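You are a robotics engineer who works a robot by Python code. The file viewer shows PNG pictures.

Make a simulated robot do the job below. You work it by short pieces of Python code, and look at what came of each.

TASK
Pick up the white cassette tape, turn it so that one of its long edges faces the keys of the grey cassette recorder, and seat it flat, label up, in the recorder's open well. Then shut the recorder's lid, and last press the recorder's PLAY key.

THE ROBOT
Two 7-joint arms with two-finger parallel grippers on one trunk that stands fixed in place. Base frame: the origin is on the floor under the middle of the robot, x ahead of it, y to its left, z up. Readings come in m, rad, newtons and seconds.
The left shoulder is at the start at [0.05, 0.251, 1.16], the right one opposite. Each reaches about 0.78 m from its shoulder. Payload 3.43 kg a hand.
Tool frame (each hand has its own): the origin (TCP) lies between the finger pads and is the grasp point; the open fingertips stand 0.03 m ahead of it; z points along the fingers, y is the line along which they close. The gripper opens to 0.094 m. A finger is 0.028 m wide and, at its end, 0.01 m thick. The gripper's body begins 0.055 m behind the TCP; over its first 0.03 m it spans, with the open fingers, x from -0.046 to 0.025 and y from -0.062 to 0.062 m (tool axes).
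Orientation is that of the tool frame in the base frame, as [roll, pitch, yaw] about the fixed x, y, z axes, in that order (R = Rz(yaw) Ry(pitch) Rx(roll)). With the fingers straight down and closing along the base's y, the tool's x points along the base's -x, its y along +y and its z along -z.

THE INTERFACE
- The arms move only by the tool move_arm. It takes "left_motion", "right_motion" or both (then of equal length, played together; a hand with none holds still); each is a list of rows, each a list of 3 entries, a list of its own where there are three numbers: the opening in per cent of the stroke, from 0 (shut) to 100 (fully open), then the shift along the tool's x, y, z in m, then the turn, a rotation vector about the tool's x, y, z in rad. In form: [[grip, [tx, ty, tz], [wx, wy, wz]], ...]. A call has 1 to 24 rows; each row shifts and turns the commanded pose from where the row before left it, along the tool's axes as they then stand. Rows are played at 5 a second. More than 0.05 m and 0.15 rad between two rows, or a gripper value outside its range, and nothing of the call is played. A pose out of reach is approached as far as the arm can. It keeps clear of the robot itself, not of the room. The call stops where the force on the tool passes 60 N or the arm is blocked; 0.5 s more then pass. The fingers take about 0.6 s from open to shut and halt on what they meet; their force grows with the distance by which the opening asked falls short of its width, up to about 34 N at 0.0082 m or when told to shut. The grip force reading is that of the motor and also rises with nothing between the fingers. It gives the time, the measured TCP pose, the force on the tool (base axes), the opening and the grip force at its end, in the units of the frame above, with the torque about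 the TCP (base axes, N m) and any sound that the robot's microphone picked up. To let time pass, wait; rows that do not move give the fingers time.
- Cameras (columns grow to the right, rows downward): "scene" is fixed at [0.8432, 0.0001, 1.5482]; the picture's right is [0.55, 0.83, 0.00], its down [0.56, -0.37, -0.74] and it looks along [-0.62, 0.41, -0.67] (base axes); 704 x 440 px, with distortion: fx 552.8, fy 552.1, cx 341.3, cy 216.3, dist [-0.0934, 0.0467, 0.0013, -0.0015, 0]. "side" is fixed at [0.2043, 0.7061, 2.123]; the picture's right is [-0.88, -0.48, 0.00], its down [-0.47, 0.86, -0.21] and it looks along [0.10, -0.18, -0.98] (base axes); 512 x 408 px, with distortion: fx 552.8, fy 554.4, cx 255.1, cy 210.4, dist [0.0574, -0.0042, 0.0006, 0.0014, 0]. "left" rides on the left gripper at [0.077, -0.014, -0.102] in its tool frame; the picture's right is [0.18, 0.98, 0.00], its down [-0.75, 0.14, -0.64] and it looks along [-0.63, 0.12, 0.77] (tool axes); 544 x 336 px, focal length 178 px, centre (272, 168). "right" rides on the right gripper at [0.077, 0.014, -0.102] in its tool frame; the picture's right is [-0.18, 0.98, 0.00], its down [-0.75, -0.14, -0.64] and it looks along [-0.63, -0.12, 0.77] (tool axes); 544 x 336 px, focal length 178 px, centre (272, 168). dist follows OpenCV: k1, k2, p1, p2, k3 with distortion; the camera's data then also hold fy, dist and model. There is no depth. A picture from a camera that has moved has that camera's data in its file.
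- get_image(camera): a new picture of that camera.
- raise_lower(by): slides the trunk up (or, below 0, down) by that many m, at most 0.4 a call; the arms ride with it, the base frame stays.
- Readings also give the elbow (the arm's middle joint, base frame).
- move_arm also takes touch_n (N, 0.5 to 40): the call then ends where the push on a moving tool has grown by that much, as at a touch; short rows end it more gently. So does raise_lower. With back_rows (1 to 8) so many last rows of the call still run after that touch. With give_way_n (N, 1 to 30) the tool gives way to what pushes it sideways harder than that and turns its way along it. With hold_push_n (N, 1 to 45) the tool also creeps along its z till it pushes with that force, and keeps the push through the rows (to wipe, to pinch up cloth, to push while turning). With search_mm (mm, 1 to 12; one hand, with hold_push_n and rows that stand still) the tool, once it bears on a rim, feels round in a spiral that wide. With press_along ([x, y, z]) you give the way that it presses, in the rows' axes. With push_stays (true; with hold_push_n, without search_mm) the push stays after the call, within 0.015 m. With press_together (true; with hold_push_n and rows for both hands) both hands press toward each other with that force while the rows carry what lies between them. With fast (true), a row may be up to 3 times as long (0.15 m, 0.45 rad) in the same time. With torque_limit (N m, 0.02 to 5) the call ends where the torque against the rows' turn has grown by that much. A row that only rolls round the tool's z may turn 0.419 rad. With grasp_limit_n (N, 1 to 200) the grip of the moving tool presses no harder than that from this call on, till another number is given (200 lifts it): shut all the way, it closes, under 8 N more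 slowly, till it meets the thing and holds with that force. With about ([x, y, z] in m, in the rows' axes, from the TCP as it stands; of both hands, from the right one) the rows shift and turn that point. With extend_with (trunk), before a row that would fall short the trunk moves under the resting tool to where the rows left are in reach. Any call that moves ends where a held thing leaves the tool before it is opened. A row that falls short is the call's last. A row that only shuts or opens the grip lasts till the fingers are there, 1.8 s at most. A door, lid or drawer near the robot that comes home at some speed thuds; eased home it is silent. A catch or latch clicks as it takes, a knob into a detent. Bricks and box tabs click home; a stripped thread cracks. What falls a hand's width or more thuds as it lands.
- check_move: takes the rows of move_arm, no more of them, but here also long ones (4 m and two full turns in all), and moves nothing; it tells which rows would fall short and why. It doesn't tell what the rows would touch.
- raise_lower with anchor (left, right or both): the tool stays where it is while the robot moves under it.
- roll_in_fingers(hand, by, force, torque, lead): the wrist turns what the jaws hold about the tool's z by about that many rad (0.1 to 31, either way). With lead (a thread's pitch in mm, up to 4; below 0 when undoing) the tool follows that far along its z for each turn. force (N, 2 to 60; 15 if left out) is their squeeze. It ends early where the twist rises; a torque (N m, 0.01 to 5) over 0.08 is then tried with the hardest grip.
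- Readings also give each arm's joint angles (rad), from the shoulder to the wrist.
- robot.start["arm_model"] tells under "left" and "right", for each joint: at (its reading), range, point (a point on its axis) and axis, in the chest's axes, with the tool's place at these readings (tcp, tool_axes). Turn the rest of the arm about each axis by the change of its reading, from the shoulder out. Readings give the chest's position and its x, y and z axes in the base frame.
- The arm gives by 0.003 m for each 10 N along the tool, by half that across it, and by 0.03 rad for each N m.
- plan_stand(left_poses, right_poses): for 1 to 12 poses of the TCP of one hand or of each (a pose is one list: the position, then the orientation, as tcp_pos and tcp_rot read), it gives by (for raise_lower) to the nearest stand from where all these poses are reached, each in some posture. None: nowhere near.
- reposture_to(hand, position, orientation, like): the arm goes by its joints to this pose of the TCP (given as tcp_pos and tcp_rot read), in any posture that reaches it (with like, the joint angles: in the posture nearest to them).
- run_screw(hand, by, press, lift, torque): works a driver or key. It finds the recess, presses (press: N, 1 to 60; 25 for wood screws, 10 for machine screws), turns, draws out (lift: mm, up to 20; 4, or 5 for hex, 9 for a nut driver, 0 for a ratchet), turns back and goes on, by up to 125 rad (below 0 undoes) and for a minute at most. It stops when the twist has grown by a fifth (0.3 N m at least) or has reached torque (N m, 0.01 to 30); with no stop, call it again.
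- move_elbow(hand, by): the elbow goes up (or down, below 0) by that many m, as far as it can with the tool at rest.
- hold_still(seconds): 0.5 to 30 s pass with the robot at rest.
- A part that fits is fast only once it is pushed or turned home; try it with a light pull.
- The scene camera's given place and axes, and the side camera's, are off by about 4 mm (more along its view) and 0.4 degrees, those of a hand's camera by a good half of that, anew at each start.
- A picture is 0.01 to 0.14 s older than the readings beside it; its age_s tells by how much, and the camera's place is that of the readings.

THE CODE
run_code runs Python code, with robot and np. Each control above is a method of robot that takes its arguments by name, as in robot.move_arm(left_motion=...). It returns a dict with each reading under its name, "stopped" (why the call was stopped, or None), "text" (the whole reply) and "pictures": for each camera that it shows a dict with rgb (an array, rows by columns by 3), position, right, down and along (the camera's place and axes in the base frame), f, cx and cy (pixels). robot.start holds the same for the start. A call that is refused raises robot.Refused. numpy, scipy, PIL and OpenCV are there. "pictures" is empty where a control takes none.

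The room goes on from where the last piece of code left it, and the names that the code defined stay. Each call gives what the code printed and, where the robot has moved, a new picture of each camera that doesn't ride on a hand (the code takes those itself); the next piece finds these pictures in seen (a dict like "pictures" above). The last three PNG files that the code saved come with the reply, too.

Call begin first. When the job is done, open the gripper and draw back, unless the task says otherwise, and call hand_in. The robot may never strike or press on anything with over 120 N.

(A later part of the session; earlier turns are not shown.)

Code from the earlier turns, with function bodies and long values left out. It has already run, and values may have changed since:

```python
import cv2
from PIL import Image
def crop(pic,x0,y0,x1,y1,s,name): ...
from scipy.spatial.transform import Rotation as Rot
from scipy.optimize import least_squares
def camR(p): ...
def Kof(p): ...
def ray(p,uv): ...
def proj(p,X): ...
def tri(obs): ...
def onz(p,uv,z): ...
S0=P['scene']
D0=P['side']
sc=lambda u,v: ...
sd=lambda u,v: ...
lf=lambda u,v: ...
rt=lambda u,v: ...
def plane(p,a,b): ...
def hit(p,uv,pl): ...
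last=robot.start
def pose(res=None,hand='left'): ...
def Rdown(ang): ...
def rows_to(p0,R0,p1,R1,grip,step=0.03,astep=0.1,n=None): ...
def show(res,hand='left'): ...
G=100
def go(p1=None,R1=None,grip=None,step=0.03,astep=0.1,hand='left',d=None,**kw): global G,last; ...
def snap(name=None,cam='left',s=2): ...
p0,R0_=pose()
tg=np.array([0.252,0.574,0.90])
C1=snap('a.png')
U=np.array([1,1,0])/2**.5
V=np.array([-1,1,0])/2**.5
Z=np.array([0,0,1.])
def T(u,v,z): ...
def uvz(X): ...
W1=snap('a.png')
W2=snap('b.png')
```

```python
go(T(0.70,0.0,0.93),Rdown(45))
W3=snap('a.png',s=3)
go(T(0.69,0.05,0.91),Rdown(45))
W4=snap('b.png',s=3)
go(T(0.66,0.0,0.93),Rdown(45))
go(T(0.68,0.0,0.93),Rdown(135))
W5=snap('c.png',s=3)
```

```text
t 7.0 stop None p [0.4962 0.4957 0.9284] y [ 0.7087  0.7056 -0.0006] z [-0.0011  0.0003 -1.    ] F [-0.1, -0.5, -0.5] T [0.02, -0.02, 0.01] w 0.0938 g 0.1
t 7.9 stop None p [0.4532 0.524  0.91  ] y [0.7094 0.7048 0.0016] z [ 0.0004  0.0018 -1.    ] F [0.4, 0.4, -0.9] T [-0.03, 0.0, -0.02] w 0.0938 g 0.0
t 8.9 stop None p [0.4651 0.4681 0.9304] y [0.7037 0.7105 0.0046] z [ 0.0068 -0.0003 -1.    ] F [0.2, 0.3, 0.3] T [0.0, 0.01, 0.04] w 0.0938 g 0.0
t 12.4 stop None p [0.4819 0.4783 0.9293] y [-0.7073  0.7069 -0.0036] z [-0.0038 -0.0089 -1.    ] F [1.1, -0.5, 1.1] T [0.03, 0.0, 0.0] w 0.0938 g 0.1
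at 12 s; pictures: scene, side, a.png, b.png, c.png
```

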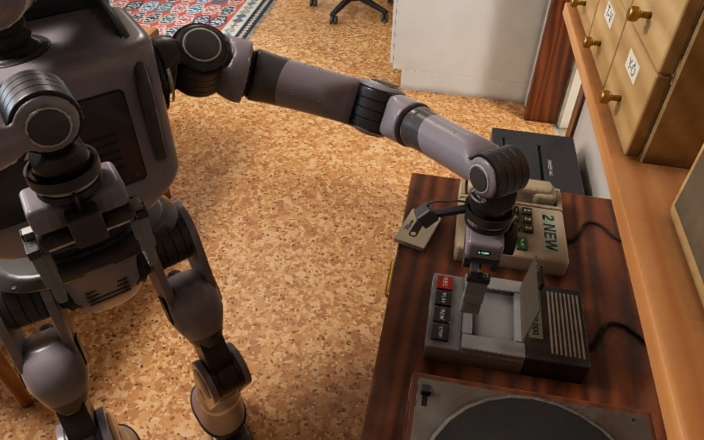

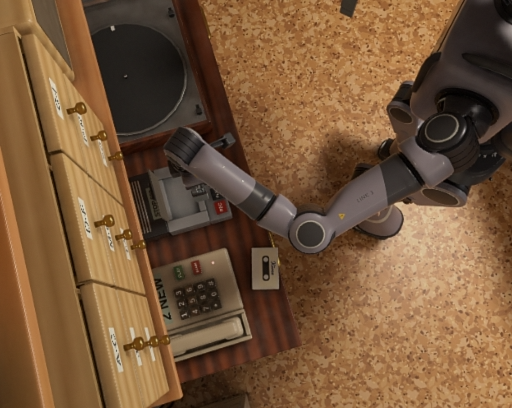

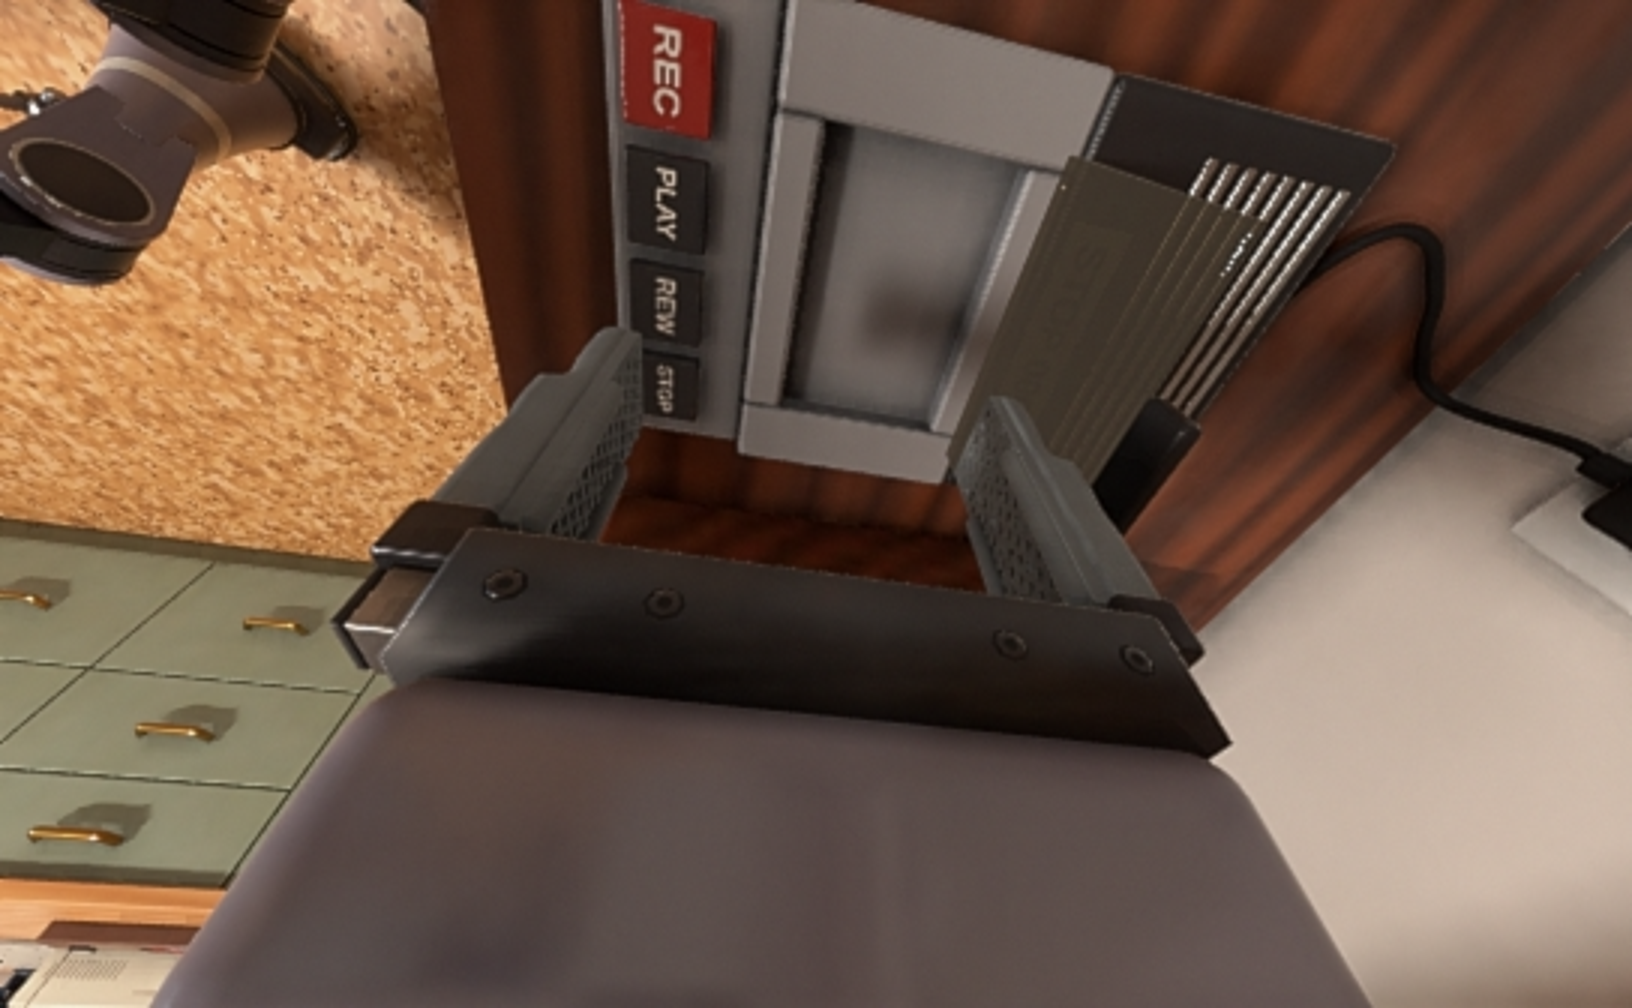

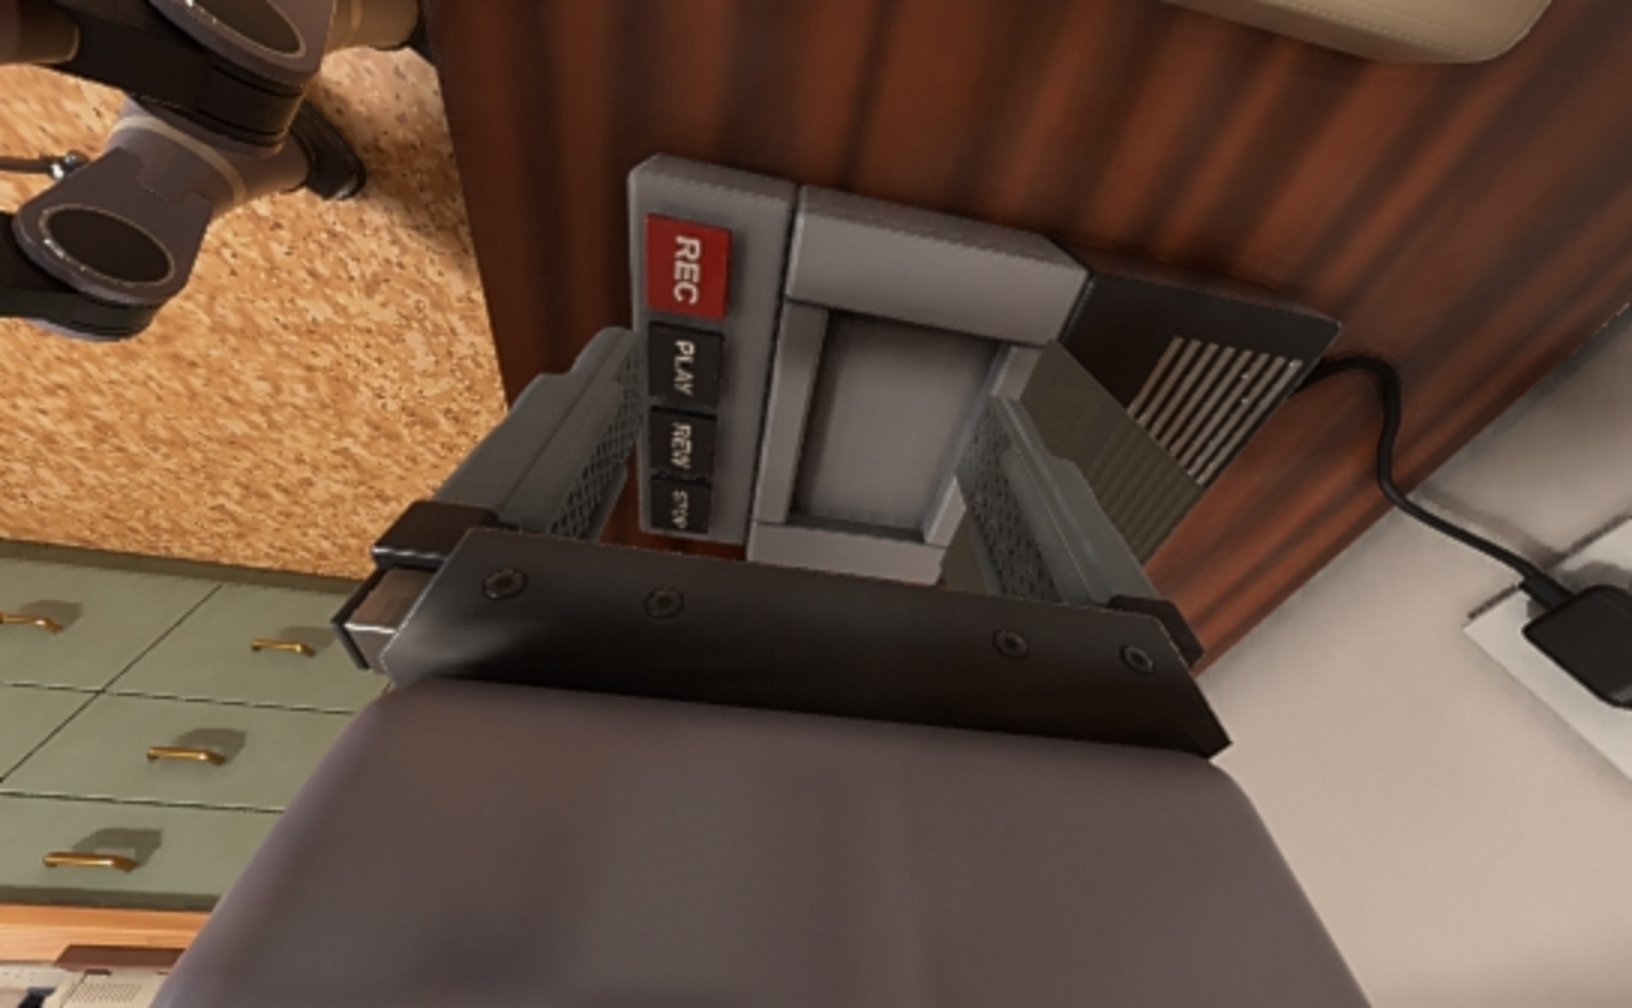

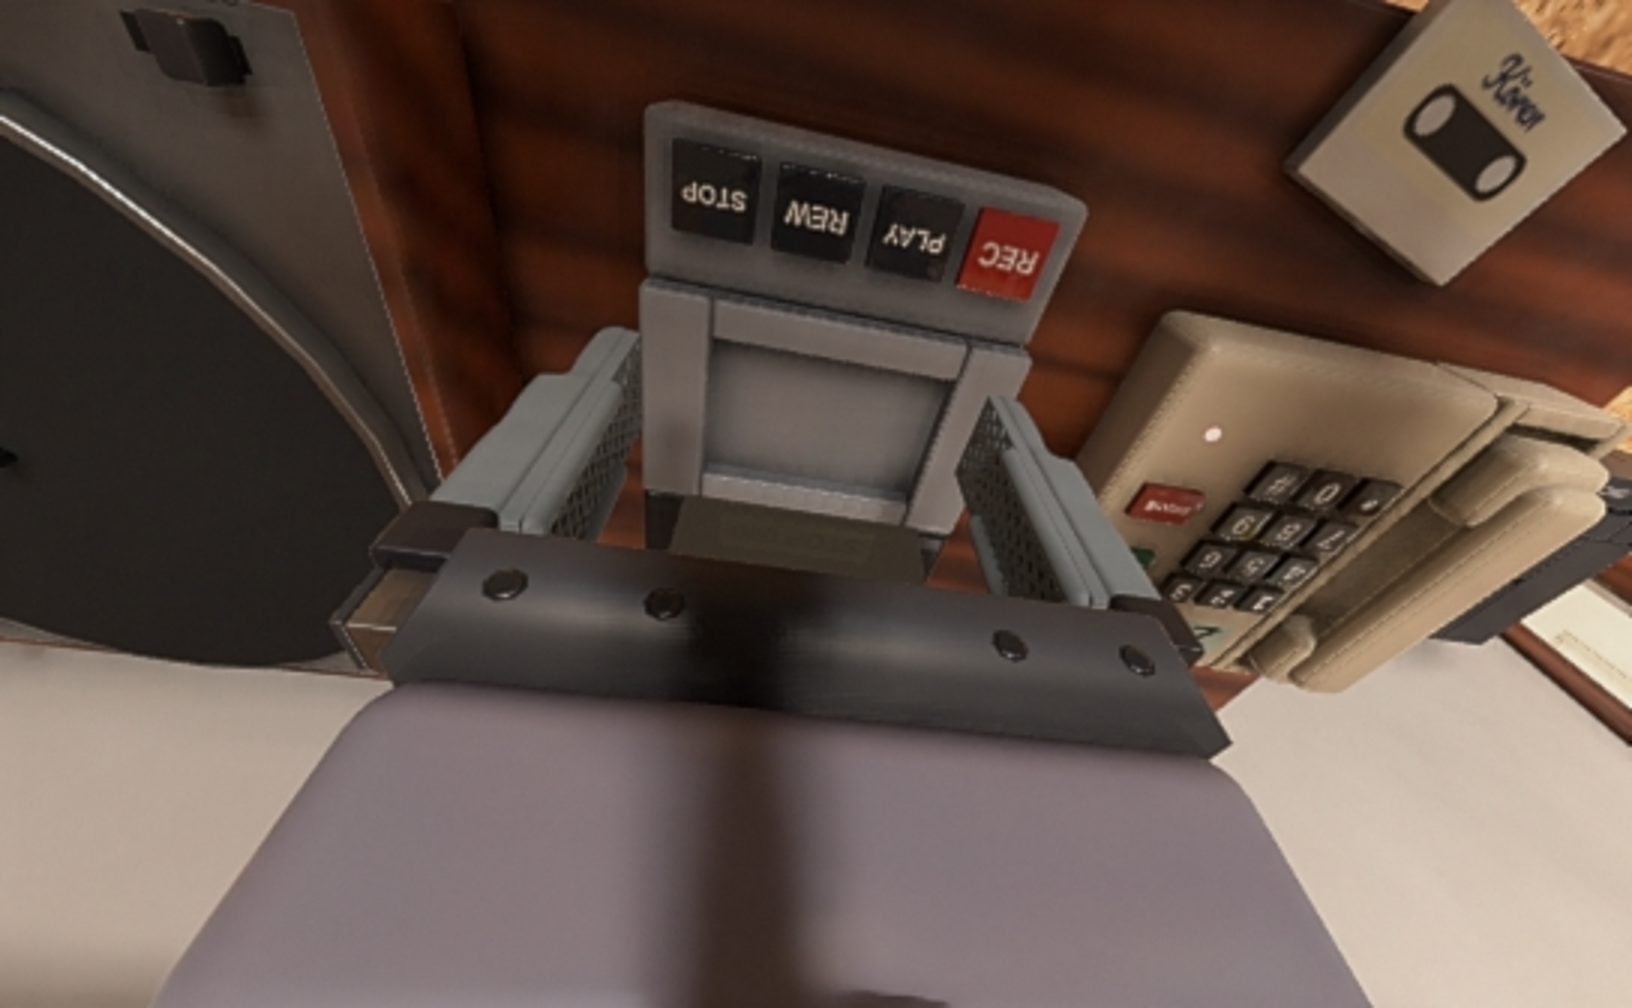

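```python
def H(p,s): return lambda u,v:(p,np.array([u/s,v/s]))
w1,w2,w3,w4,w5,c1=H(W1,2),H(W2,2),H(W3,3),H(W4,3),H(W5,3),H(C1,2)
obs={
'FL':[w1(627,100),w3(825,121),w4(829,309),w5(955,381),sc(377,505),sd(359,326)],
'FR':[w1(578,273),w3(781,407),w4(787,526),w5(712,337),sc(369,696),sd(318,168)],
'BL':[w1(747,131),w2(750,43),w3(1031,168),w4(1010,345),w5(906,503),sc(533,531),sd(243,360)],
'BR':[w2(660,255),w3(929,430),w4(924,542),w5(703,474),sc(535,724),sd(205,200)],
'FLo':[w1(597,94),w3(778,112),w4(784,299),w5(968,347)],
'FRo':[w1(553,270),w2(522,233),w3(745,401),w4(753,520),w5(714,299)],
'PLAY':[w1(523,149),w2(471,72),w3(666,204),w4(684,368),w5(914,237),sc(254,550),sd(427,252),lf(567,248)],
'REW':[w1(514,211),w2(467,158),w3(665,307),w4(681,446),w5(816,216),sc(247,617),sd(411,198)],
'STOP':[w1(507,263),w2(463,224),w3(665,389),w4(680,510),w5(714,197),sc(240,688),sd(395,144)],
'REC':[w1(534,70),w3(667,71),w4(687,270),w5(1008,258),sc(261,487),sd(442,308),lf(590,230)],
'backL':[w1(971,117),w2(1039,20),w3(1395,147),w4(1341,323),sc(800,523)],
'led':[c1(729,261),w5(1213,434),sc(392,313),sd(412,531),lf(698,215)],
'A':[sc(133,196),sd(677,637),lf(740,41),c1(495,82)],
'B':[sc(244,231),sd(569,637),lf(740,111),c1(608,105),w5(1627,130)],
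'C':[sc(175,357),sd(567,471),lf(651,142),c1(569,264),w5(1441,286)],
'D':[sc(58,317),sd(672,470),lf(641,77),c1(483,249),w5(1297,175)],
'lidhingeL':[w1(779,123),w2(789,27),w3(1070,156),w4(1052,340)],
'lidtopL':[w1(912,166),w2(1019,24),w3(1259,220),w4(1203,487),sc(625,382)],
}
for k,o in obs.items():
    X,e=tri(o);print(k,uvz(X),np.abs(e).max(axis=1))
```

```text
FL [0.6946 0.0596 0.8259] [1.6 4.  1.5 1.2 2.6 1.9]
FR [ 0.6946 -0.043   0.8254] [1.1 2.  0.2 1.1 2.5 1.6]
BL [0.7638 0.0595 0.8228] [0.9 4.5 3.2 1.2 0.7 1.6 1.7]
BR [ 0.763  -0.0429  0.8234] [3.  1.4 0.6 0.8 0.9 1.5]
FLo [0.6785 0.0604 0.822 ] [0.5 1.8 0.7 0.9]
FRo [ 0.6777 -0.0425  0.8236] [0.6 1.9 0.9 0.8 1.5]
PLAY [0.6445 0.0271 0.8232] [0.5 4.4 2.8 0.8 1.5 2.4 2.3 0.2]
REW [ 0.6443 -0.0089  0.8224] [0.7 3.2 2.1 0.6 1.5 2.2 1.9]
STOP [ 0.6444 -0.0451  0.822 ] [0.5 3.  1.9 0.5 1.5 2.  1.7]
REC [0.6444 0.063  0.8219] [0.6 3.9 1.  0.9 2.9 2.3 1.7]
backL [0.8812 0.0894 0.8188] [1.5 3.8 1.  1.5 1.6]
led [0.699  0.1851 0.8219] [1.8 0.7 2.8 1.7 0.4]
A [0.5662 0.286  0.7888] [3.5 1.9 0.8 3.3]
B [0.6136 0.2654 0.8027] [ 8.7  4.5  3.8 11.3 45.1]
C [0.6029 0.1791 0.8174] [13.7  3.2  5.5  8.7 29.4]
D [0.5513 0.1887 0.7812] [ 2.7  5.5  7.5 10.7 52.2]
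lidhingeL [0.7686 0.0679 0.8366] [1.4 1.4 0.4 1.1]
lidtopL [0.782  0.0678 0.9105] [5.7 5.8 1.9 3.5 2.1]
at 12 s; pictures: none, as the robot has not moved
```

```python
obs['A']=[sc(133,196),sd(677,637),lf(740,41),c1(495,82),w5(1627,130)]
obs['B']=[sc(244,231),sd(569,637),lf(740,111),c1(608,105),w5(1441,286)]
obs['C']=[sc(175,357),sd(567,471),lf(651,142),c1(569,264),w5(1297,175)]
obs['D']=[sc(58,317),sd(672,470),lf(641,77),c1(483,249)]
def grp(p): return 0 if abs(p['f']-177.5)<1 else (1 if p['cx']>300 else 2)
def corr(p,x):
    R=camR(p);q=dict(p);q['position']=np.array(p['position'])+R.T@x[:3]
    R2=Rot.from_rotvec(x[3:6]).as_matrix()@R;q['right'],q['down'],q['along']=R2;return q
def BA(obs):
    keys=list(obs);X0=np.array([tri(obs[k])[0] for k in keys])
    def res(x):
        c=x[:18].reshape(3,6);X=x[18:].reshape(-1,3);r=[]
        for k,Xi in zip(keys,X):
            for p,uv in obs[k]: r+=list((proj(corr(p,c[grp(p)]),Xi)[0]-uv)/0.6)
        r+=list((c/np.array([[.0025]*3+[.0045]*3,[.004,.004,.008]+[.007]*3,[.004,.004,.008]+[.007]*3])).ravel())
        return np.array(r)
    s=least_squares(res,np.r_[np.zeros(18),X0.ravel()],loss='soft_l1',x_scale=0.001)
    c=s.x[:18].reshape(3,6);X=dict(zip(keys,s.x[18:].reshape(-1,3)))
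    print(c)
    for k in keys: print(k,uvz(X[k]),[tuple(np.round(proj(corr(p,c[grp(p)]),X[k])[0]-uv,1).tolist()) for p,uv in obs[k]])
    return c,X
CAL,XX=BA(obs)
print([p['age_s'] for p in (W1,W2,W3,W4,W5,C1)])
```

```text
[[ 0.0015  0.0036  0.0011 -0.0057 -0.0018  0.0056]
 [ 0.0053 -0.      0.0007  0.001   0.0103  0.0114]
 [-0.      0.0006  0.0002  0.0033  0.0001 -0.0026]]
FL [0.6949 0.0597 0.8284] [(0.5, -0.7), (-0.2, 1.1), (-0.4, -0.3), (-0.1, 0.6), (-0.1, 0.2), (0.4, -0.2)]
FR [ 0.6956 -0.0416  0.8284] [(-0.0, -0.2), (-0.3, 0.4), (-0.5, -0.9), (-0.1, 0.8), (-0.1, 0.1), (-0.7, 0.0)]
BL [0.762  0.0599 0.8273] [(0.4, -1.6), (0.9, 0.8), (-1.7, 0.7), (-0.2, -1.1), (0.4, 0.1), (0.2, 0.2), (2.2, -0.8)]
BR [ 0.7625 -0.0407  0.8276] [(0.1, 1.3), (0.1, 0.2), (-0.1, -0.5), (0.4, -0.4), (0.8, -0.1), (1.0, -0.0)]
FLo [0.6796 0.0595 0.8272] [(0.7, -1.2), (-0.7, 0.5), (0.0, -0.0), (-0.3, -0.0)]
FRo [ 0.6795 -0.0417  0.8285] [(0.9, -0.6), (0.6, 0.9), (-0.8, 0.4), (-0.7, -0.5), (0.1, -0.1)]
PLAY [0.6455 0.0271 0.8249] [(-0.7, -1.4), (0.4, 1.3), (-0.3, 0.3), (-0.5, -0.9), (0.3, 0.4), (0.3, 0.1), (-0.3, 0.2), (-0.3, 0.5)]
REW [ 0.6455 -0.0088  0.8247] [(-0.8, -0.7), (0.3, 1.0), (-0.2, 0.3), (-0.3, -0.8), (0.2, 0.3), (0.3, 0.0), (-0.3, -0.1)]
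STOP [ 0.646  -0.0446  0.8247] [(-0.7, -0.9), (1.1, 1.2), (-0.0, 0.5), (-0.3, -0.8), (0.2, -0.2), (0.5, -0.2), (-0.4, -0.2)]
REC [0.6458 0.0627 0.8251] [(-0.4, -1.4), (-0.2, 1.2), (-0.2, -0.5), (-0.1, 0.4), (0.3, 0.3), (-0.2, 0.0), (-0.0, 2.4)]
backL [0.8752 0.0879 0.8265] [(1.1, -0.6), (0.0, 2.2), (-0.1, -0.4), (-0.1, 0.2), (-1.0, 0.5)]
led [0.6981 0.1863 0.8235] [(0.8, 0.0), (0.2, -0.2), (-0.1, 0.3), (0.1, 0.0), (-0.4, -0.2)]
A [0.565  0.2868 0.7875] [(-0.7, -0.3), (-0.2, -0.1), (-0.5, 0.1), (0.8, -0.3), (0.1, -0.2)]
B [0.6262 0.2704 0.7875] [(0.2, 0.3), (0.3, 0.5), (-0.7, -0.6), (0.9, 0.2), (0.2, -0.1)]
C [0.6004 0.1742 0.7883] [(0.2, -0.9), (-0.2, 0.5), (-0.4, 0.0), (0.9, -0.1), (-0.1, -1.4)]
D [0.5381 0.1905 0.7855] [(-1.3, -0.3), (0.0, 0.1), (-0.2, 1.0), (0.1, -0.2)]
lidhingeL [0.7699 0.0665 0.8378] [(-0.1, -1.3), (1.3, 0.6), (-0.1, 0.1), (-1.4, -0.1)]
lidtopL [0.7782 0.0667 0.9174] [(6.7, 0.6), (-0.4, 0.2), (0.9, -0.3), (-1.3, -0.5), (-0.7, -0.7)]
[0.034, 0.016, 0.015, 0.031, 0.024, 0.045]
at 12 s; pictures: none, as the robot has not moved
```

```python
pT,RT=pose()
Wc=snap()
print(Wc['position'],W5['position'])
def toolcam(p,pT,RT):
    q=dict(p);q['position']=RT.T@(np.array(p['position'])-pT)
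    for k in('right','down','along'): q[k]=RT.T@np.array(p[k])
    return q
TC=toolcam(Wc,pT,RT);print(TC['position'],TC['right'],TC['down'],TC['along'])
TCc=corr(TC,CAL[0])
def onax(p,uv,ax,val):
    o,d=ray(p,np.array(uv,float));return o+d*(val-o[ax])/d[ax]
for cam in (TC,TCc):
  print('--')
  for nm,uv,ax,val in [('tipL in',(640,335),2,.03),('tipL out',(605,328),2,.03),('tipR in',(988,398),2,.03),('tipR out',(1015,400),2,.03),
  ('stepL',(538,377),0,.014),('stepR',(1075,462),0,.014),('baseL',(430,497),0,.014),('baseR',(1160,598),0,.014),
  ('railL',(470,530),2,-.055),('railR',(1155,615),2,-.055),('railL',(470,530),0,.025),('railR',(1155,615),0,.025),('railL2',(382,662),0,.025),('railR2',(1230,742),0,.025),('carrL',(372,548),0,.014),('carrR',(1203,652),0,.014)]:
    print(nm,onax(cam,np.array(uv)/3,ax,val))
Image.fromarray(Wc['rgb'][90:260,100:430]).resize((1650,850),Image.BICUBIC).save('a.png')
crop(seen['scene'],400,130,600,380,5,'b.png')
```

```text
[0.4392 0.4143 1.0325] [0.4392 0.4143 1.0325]
[ 0.0764 -0.0154 -0.1025] [0.1844 0.9829 0.001 ] [-0.7541  0.1422 -0.6412] [-0.6304  0.1175  0.7673]
--
tipL in [ 0.0147 -0.0499  0.03  ]
tipL out [ 0.0149 -0.0586  0.03  ]
tipR in [0.0141 0.0448 0.03  ]
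tipR out [0.0149 0.0524 0.03  ]
stepL [ 0.014  -0.0644  0.0025]
stepR [0.014  0.0603 0.0036]
baseL [ 0.014  -0.0648 -0.0384]
baseR [ 0.014   0.0599 -0.0391]
railL [ 0.0256 -0.0486 -0.055 ]
railR [ 0.0262  0.0424 -0.055 ]
railL [ 0.025  -0.049  -0.0545]
railR [ 0.025   0.0438 -0.0538]
railL2 [ 0.025  -0.0482 -0.073 ]
railR2 [ 0.025   0.0435 -0.0724]
carrL [ 0.014  -0.0663 -0.0499]
carrR [ 0.014   0.0616 -0.0503]
--
tipL in [ 0.0115 -0.0482  0.03  ]
tipL out [ 0.0116 -0.057   0.03  ]
tipR in [0.0116 0.0472 0.03  ]
tipR out [0.0124 0.0549 0.03  ]
stepL [ 0.014  -0.0601 -0.0037]
stepR [ 0.014   0.0598 -0.001 ]
baseL [ 0.014  -0.0601 -0.0428]
baseR [ 0.014   0.0592 -0.0425]
railL [ 0.0211 -0.0473 -0.055 ]
railR [ 0.0226  0.0459 -0.055 ]
railL [ 0.025  -0.0448 -0.0587]
railR [ 0.025   0.0431 -0.0573]
railL2 [ 0.025  -0.0439 -0.0761]
railR2 [ 0.025   0.0427 -0.0751]
carrL [ 0.014  -0.0615 -0.0539]
carrR [ 0.014   0.0608 -0.0533]
at 12 s; pictures: a.png, b.png
```

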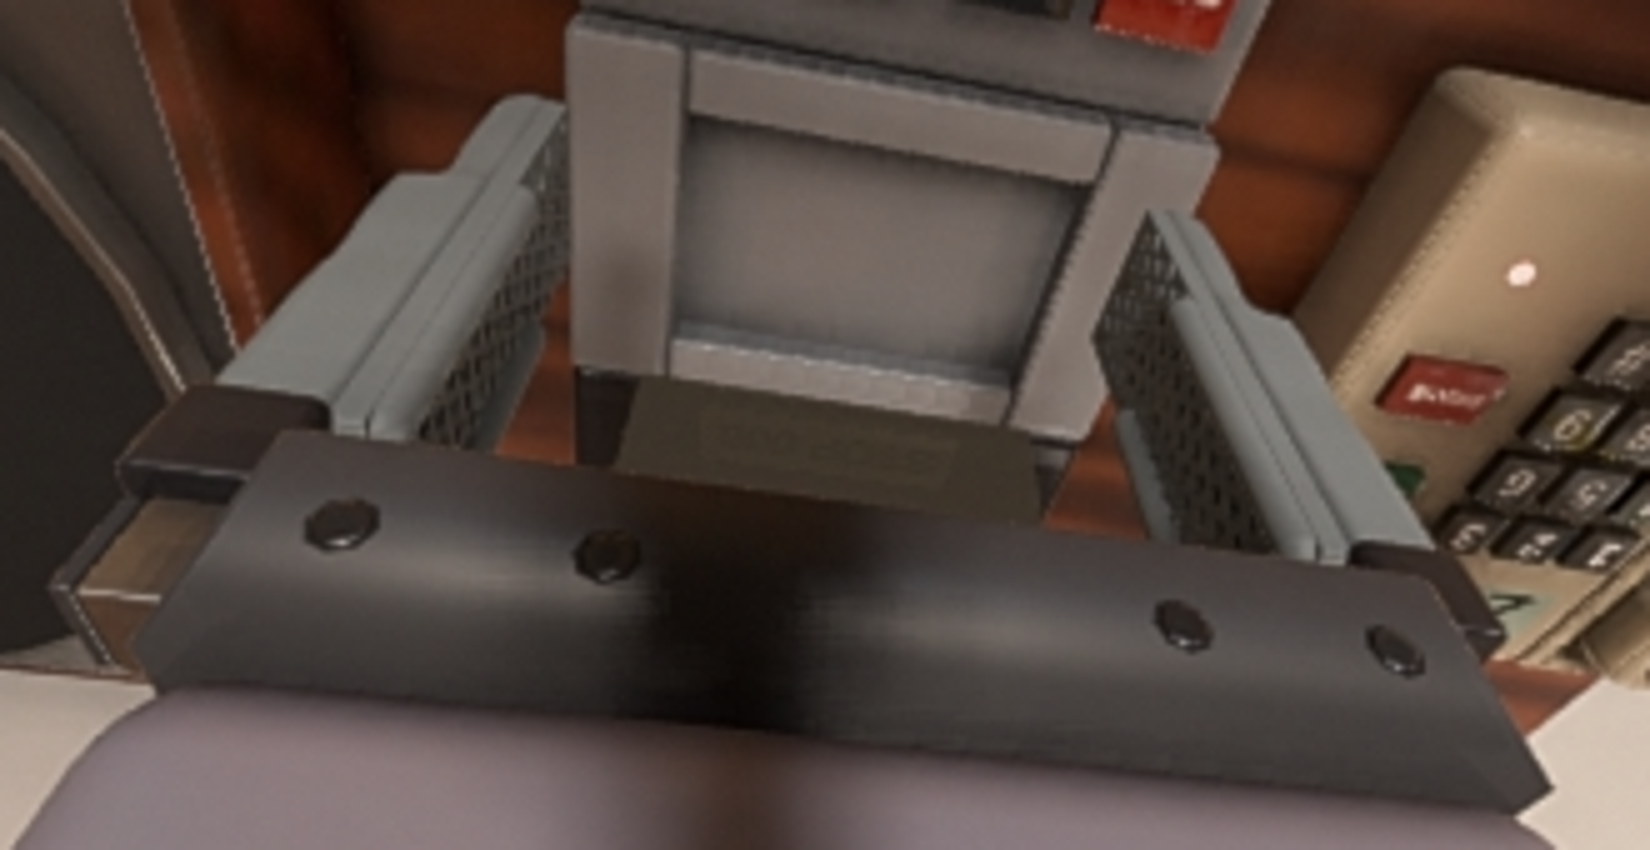

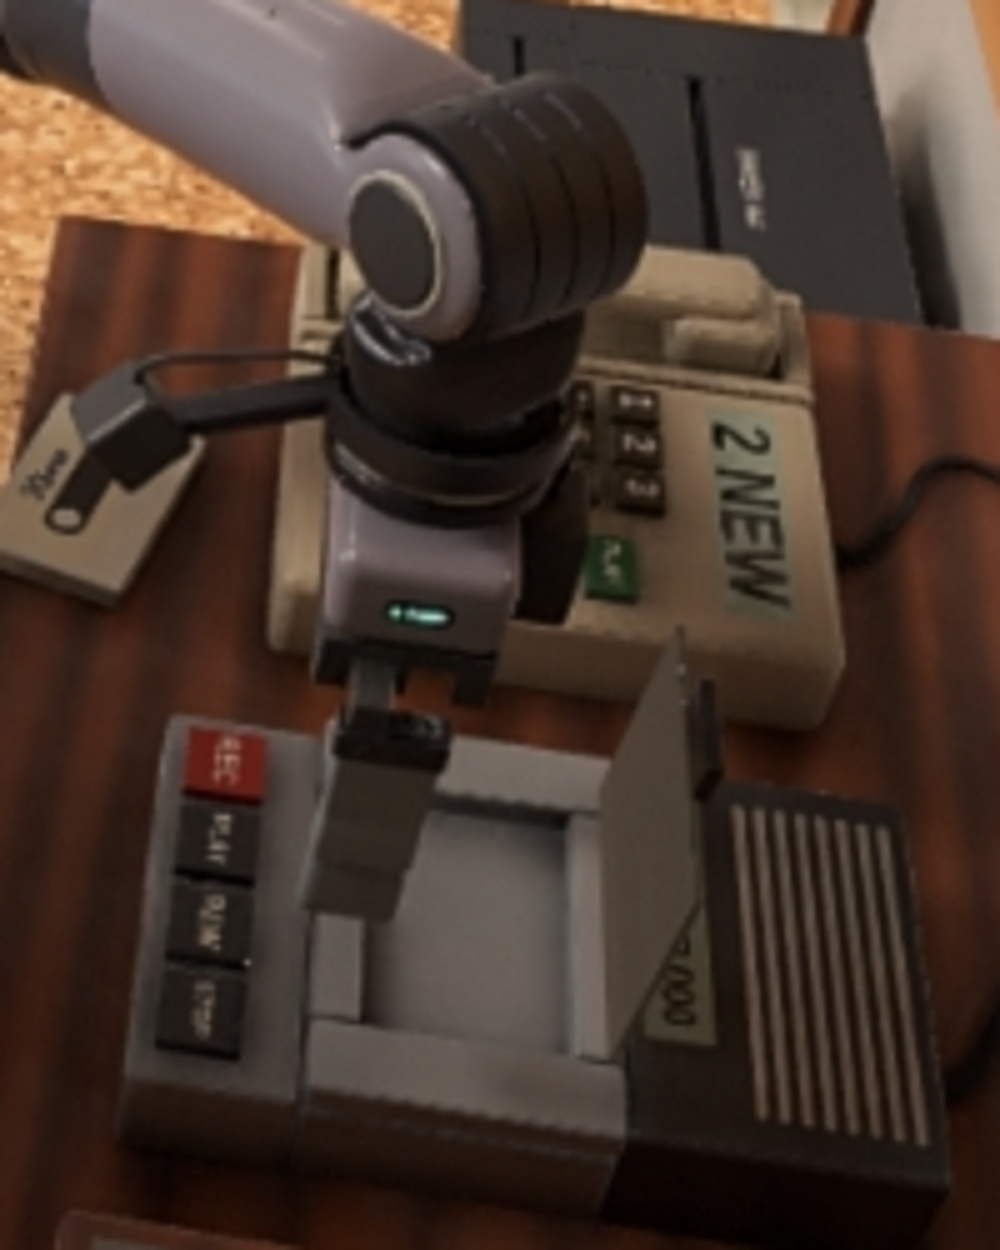

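```python
def cc(p): return corr(p,CAL[grp(p)])
def onv(p,uv,v):
    o,d=ray(cc(p),np.array(uv,float));return uvz(o+d*(v-o@V)/(d@V))
s5=lambda u,v:(400+u/5,130+v/5)
Sx=seen['scene']
print('right edge',onv(Sx,s5(613,1060),-0.0477),onv(Sx,s5(700,900),-0.0477))
print('left edge',onv(Sx,s5(603,775),0.0667),onv(Sx,s5(678,632),0.0667))
print('W4 left',onv(W4,(1052/3,340/3),0.0667),onv(W4,(1203/3,487/3),0.0667))
def rect(p,z,u0,u1,v0,v1,res=0.00025,raw=False):
    vs=np.arange(v1,v0,-res);us=np.arange(u1,u0,-res)
    vv,uu=np.meshgrid(vs,us);X=uu[...,None]*U+vv[...,None]*V+z*Z
    m=proj(p if raw else cc(p),X.reshape(-1,3)).reshape(*uu.shape,2).astype(np.float32)-0.5
    im=cv2.remap(p['rgb'],m[...,0],m[...,1],cv2.INTER_CUBIC)
    for u in np.arange(np.ceil(u0*100),u1*100)/100:
        y=int(round((u1-u)/res));cv2.line(im,(0,y),(8,y),(0,255,0),1);cv2.putText(im,'%.2f'%u,(10,y+4),0,0.35,(0,255,0),1)
    for v in np.arange(np.ceil(v0*100),v1*100)/100:
        x=int(round((v1-v)/res));cv2.line(im,(x,0),(x,8),(0,255,0),1);cv2.putText(im,'%.2f'%v,(x-14,20),0,0.33,(0,255,0),1)
    return im
def mark(im,pts,u1,v1,res=0.00025,col=(0,255,255)):
    for u,v in pts: cv2.drawMarker(im,(int(round((v1-v)/res)),int(round((u1-u)/res))),col,cv2.MARKER_CROSS,9,1)
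    return im
WELL=[(0.695,0.060),(0.695,-0.0415),(0.762,0.060),(0.762,-0.0415)]
ims=[mark(rect(p,0.828,0.67,0.79,-0.06,0.08),WELL,0.79,0.08) for p in (W1,W3,W4,Wc,S0,D0)]
Image.fromarray(np.vstack([np.hstack(ims[:3]),np.hstack(ims[3:])])).save('a.png')
```

```text
right edge [ 0.7728 -0.0477  0.8372] [ 0.7797 -0.0477  0.9182]
left edge [0.7709 0.0667 0.8424] [0.7792 0.0667 0.914 ]
W4 left [0.7713 0.0667 0.8379] [0.779  0.0667 0.9178]
at 12 s; pictures: a.png
```

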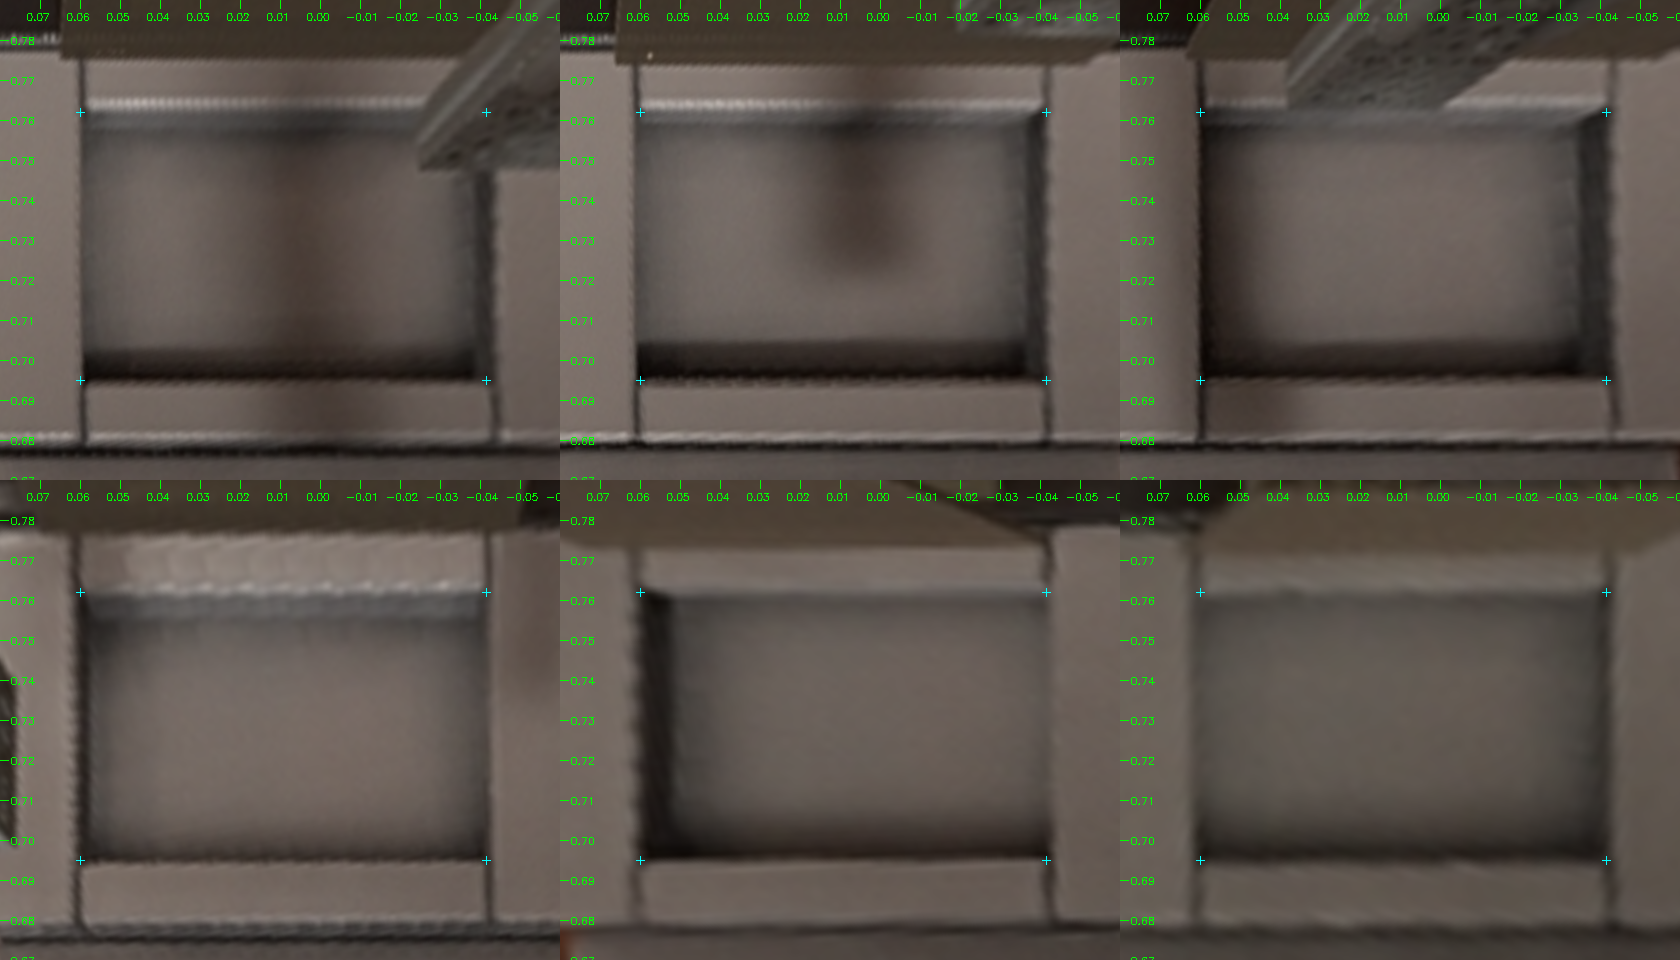

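```python
def settle(t=0.6):
    global last
    last=robot.hold_still(seconds=t);return last
def fine(p1,R1,n=2,**kw):
    for i in range(n):
        p,R=pose()
        if np.linalg.norm(p-p1)<0.0004 and np.linalg.norm(Rot.from_matrix(R.T@R1).as_rotvec())<0.003: break
        go(p1,R1,**kw);settle(0.5)
    show(last)
go(T(0.62,0.1,0.95),Rdown(80))
cen=np.mean([XX[k] for k in 'ABCD'],axis=0);print(cen,uvz(cen))
lg=XX['A']-XX['D']+XX['B']-XX['C'];print(np.degrees(np.arctan2(lg[1],lg[0]))-90)
go([cen[0],cen[1],0.93],Rdown(29.7))
go([cen[0],cen[1],0.85],Rdown(29.7));settle();show(last)
C2=snap('a.png',s=3)
im=rect(C2,0.7875,0.52,0.65,0.16,0.30)
mark(im,[uvz(XX[k])[:2] for k in 'ABCD'],0.65,0.30)
Image.fromarray(im).resize((1120,1040)).save('b.png')
```

```text
t 14.8 stop None p [0.3673 0.5097 0.952 ] y [0.1806 0.9835 0.0056] z [ 0.004  0.005 -1.   ] F [-0.5, -0.2, 0.2] T [0.02, -0.01, -0.02] w 0.0938 g 0.1
[0.2489 0.5748 0.7872] [0.5825 0.2305 0.7872]
29.68282265867812
t 17.0 stop None p [0.2498 0.5739 0.9305] y [0.8682 0.4962 0.0006] z [ 0.      0.0012 -1.    ] F [-0.8, -0.3, -0.2] T [0.03, 0.01, 0.01] w 0.0938 g 0.1
t 18.1 stop None p [0.2466 0.5753 0.8489] y [ 0.8657  0.5005 -0.0016] z [-0.0024  0.0009 -1.    ] F [1.6, 0.0, 0.1] T [0.03, 0.02, -0.01] w 0.0938 g 0.1
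t 18.7 stop None p [0.2465 0.5746 0.8486] y [ 0.8657  0.5005 -0.0026] z [-0.0022 -0.0013 -1.    ] F [0.3, 0.7, 0.6] T [-0.02, 0.01, 0.0] w 0.0938 g 0.1
at 19 s; pictures: scene, side, a.png, b.png
```

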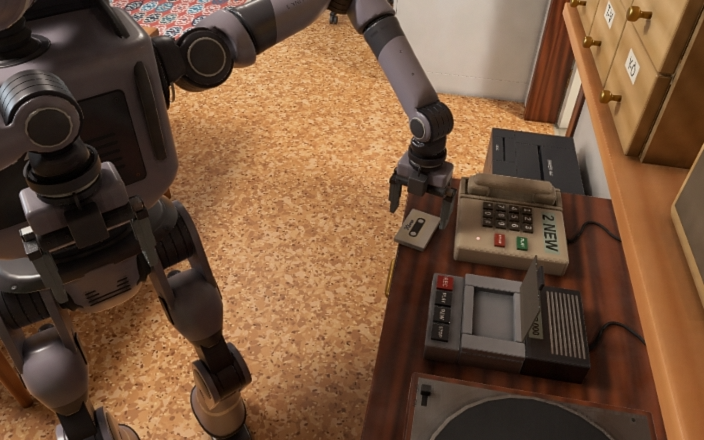

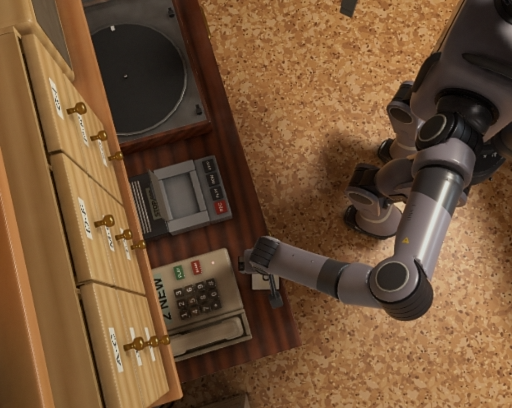

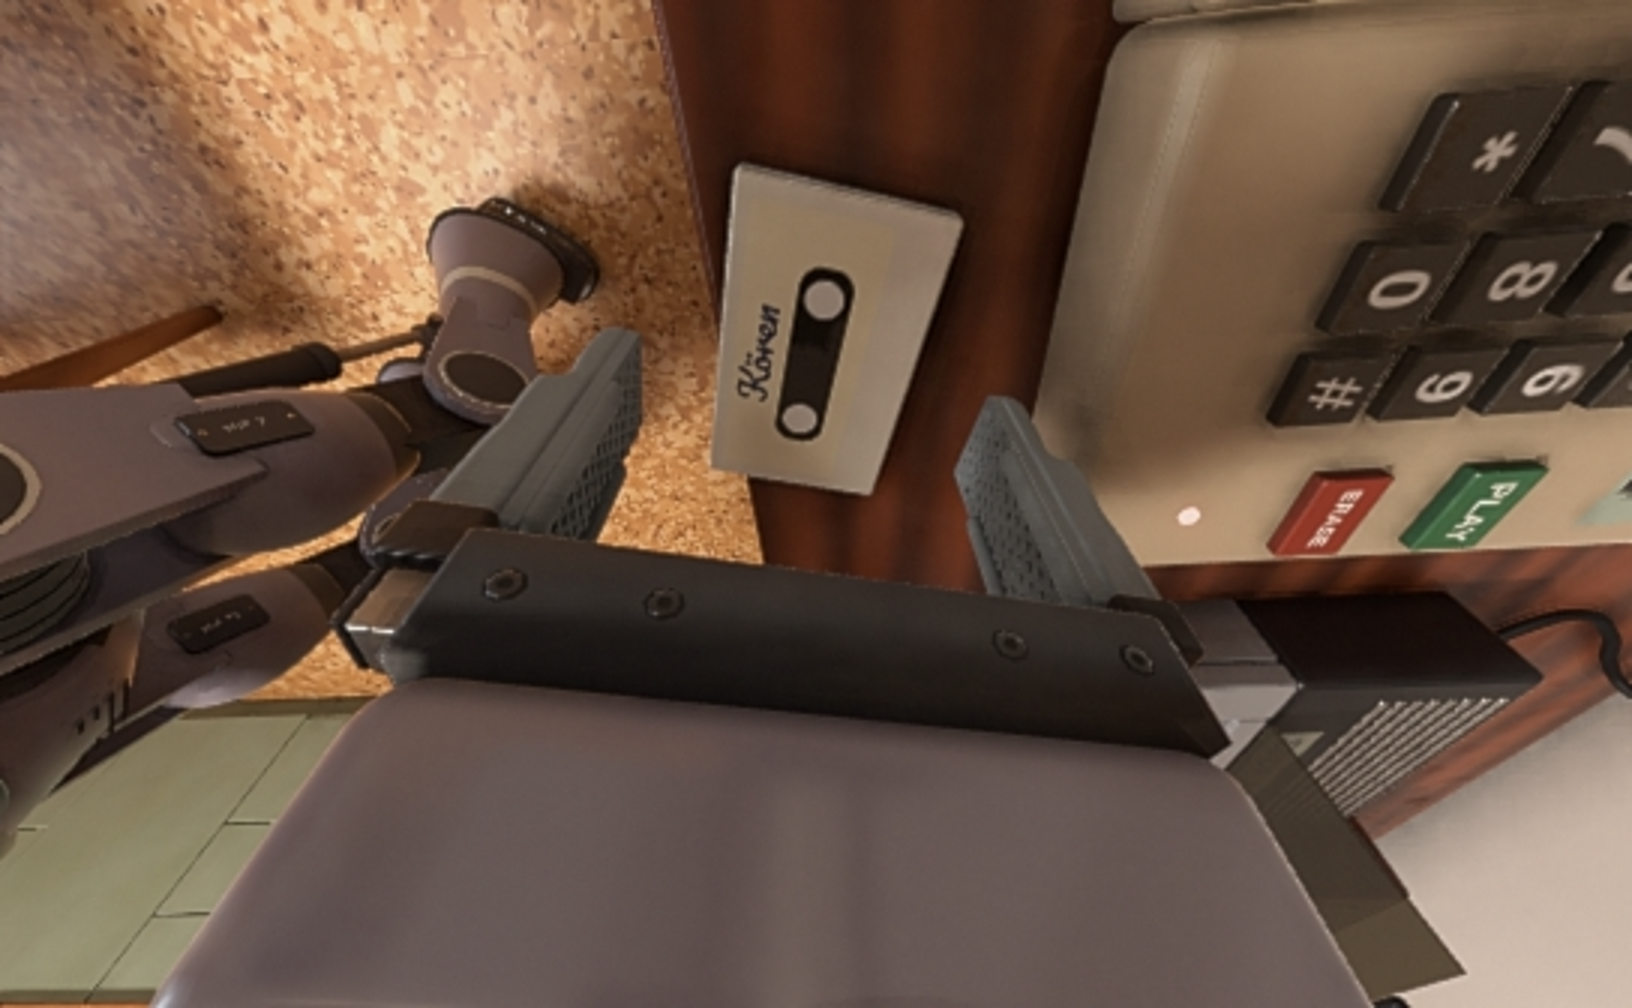

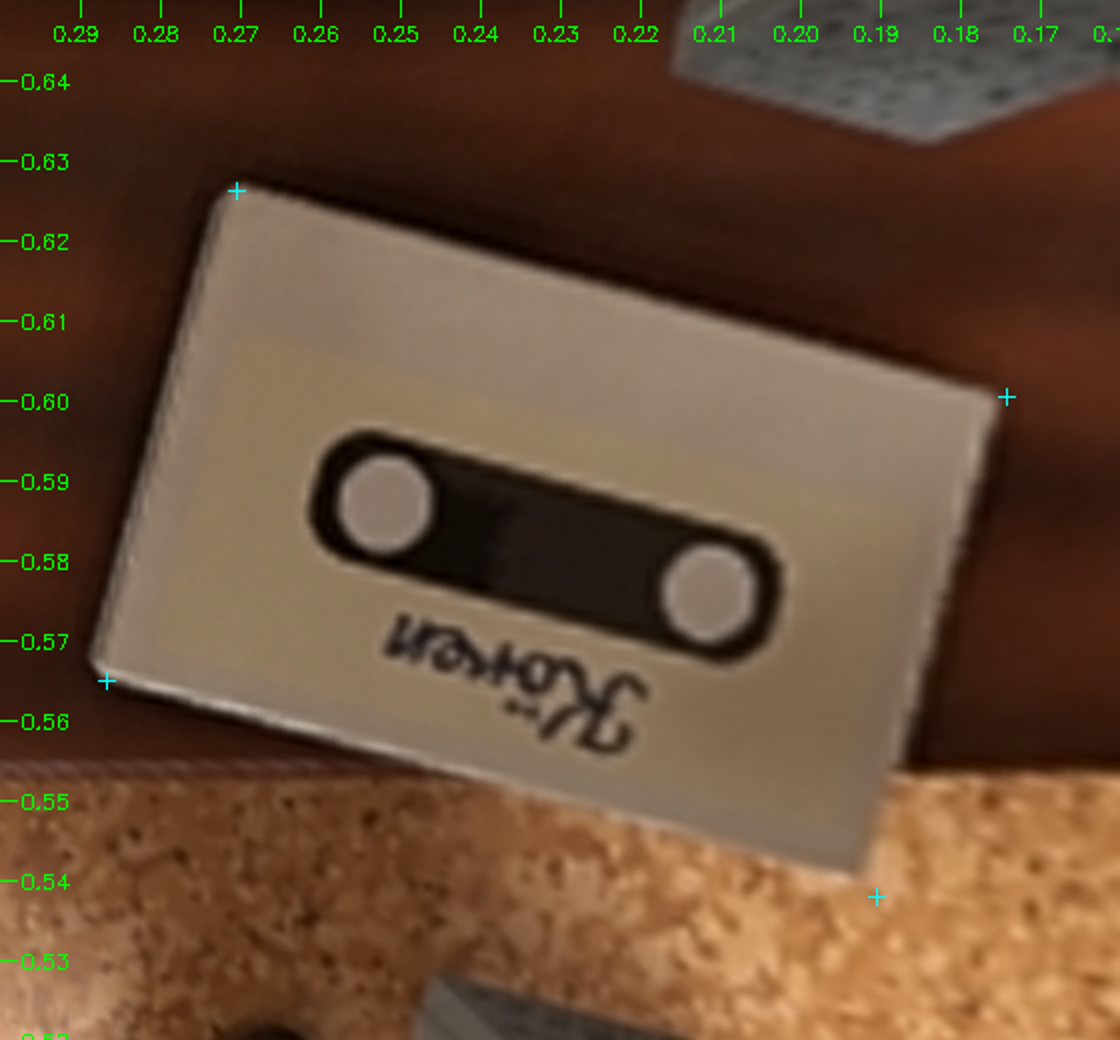

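```python
cen=T(0.584,0.2312,0.7875);RG=Rdown(29.6)
last=robot.move_arm(left_motion=[[0,[0,0,0],[0,0,0]]]);G=0
go([cen[0],cen[1],0.828],RG);settle();show(last)
K1=snap('a.png',s=3)
go(d=[0,0,-0.016],step=0.001,touch_n=2.0)
print(last['text'][:300])
settle();show(last)
```

```text
t 20.7 stop None p [0.2485 0.5762 0.8288] y [ 0.8726  0.4884 -0.0036] z [-0.0031 -0.0018 -1.    ] F [0.2, 0.3, -0.1] T [-0.04, -0.04, 0.0] w 0.0 g 23.8
t 21.3 stop None p [0.2487 0.5763 0.8291] y [ 0.8726  0.4884 -0.0016] z [-0.0014 -0.0008 -1.    ] F [-0.7, -0.1, -0.8] T [0.02, 0.0, 0.03] w 0.0 g 23.6
t 24.2 stop stopped in row 12 (left hand): the force on the tool changed by as much as was asked; the commanded pose now lies on the row's line, as far along as the tool got p [0.2496 0.5769 0.82  ] y [ 0.8726  0.4884 -0.0016] z [-0.0014 -0.0008 -1.    ] F [0.5, -0.4, 0.5] T [-0.02, 0.02, -0.04] w 0.0 g 23.2
clock: 24.2
left_tcp_pos: [0.2496, 0.5769, 0.82]
left_tcp_rot: [-3.14, 0.0, 2.081]
left_ft_force: [0.5, -0.4, 0.5]
left_torque: [-0.02, 0.02, -0.04]
left_gripper_width: 0.0
left_grasp_force: 23.2
left_joint angles: [0.49, 1.78, -1.215, 1.73, 1.679, -0.845, -1.11]
left_elbow: [0.0354, 0.5458, 1.2021]
t 24.8 stop None p [0.2498 0.577  0.82  ] y [ 0.8726  0.4884 -0.0016] z [-0.0014 -0.0008 -1.    ] F [-0.4, -0.2, 0.8] T [-0.04, 0.0, -0.01] w 0.0 g 24.1
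at 25 s; pictures: scene, side, a.png
```

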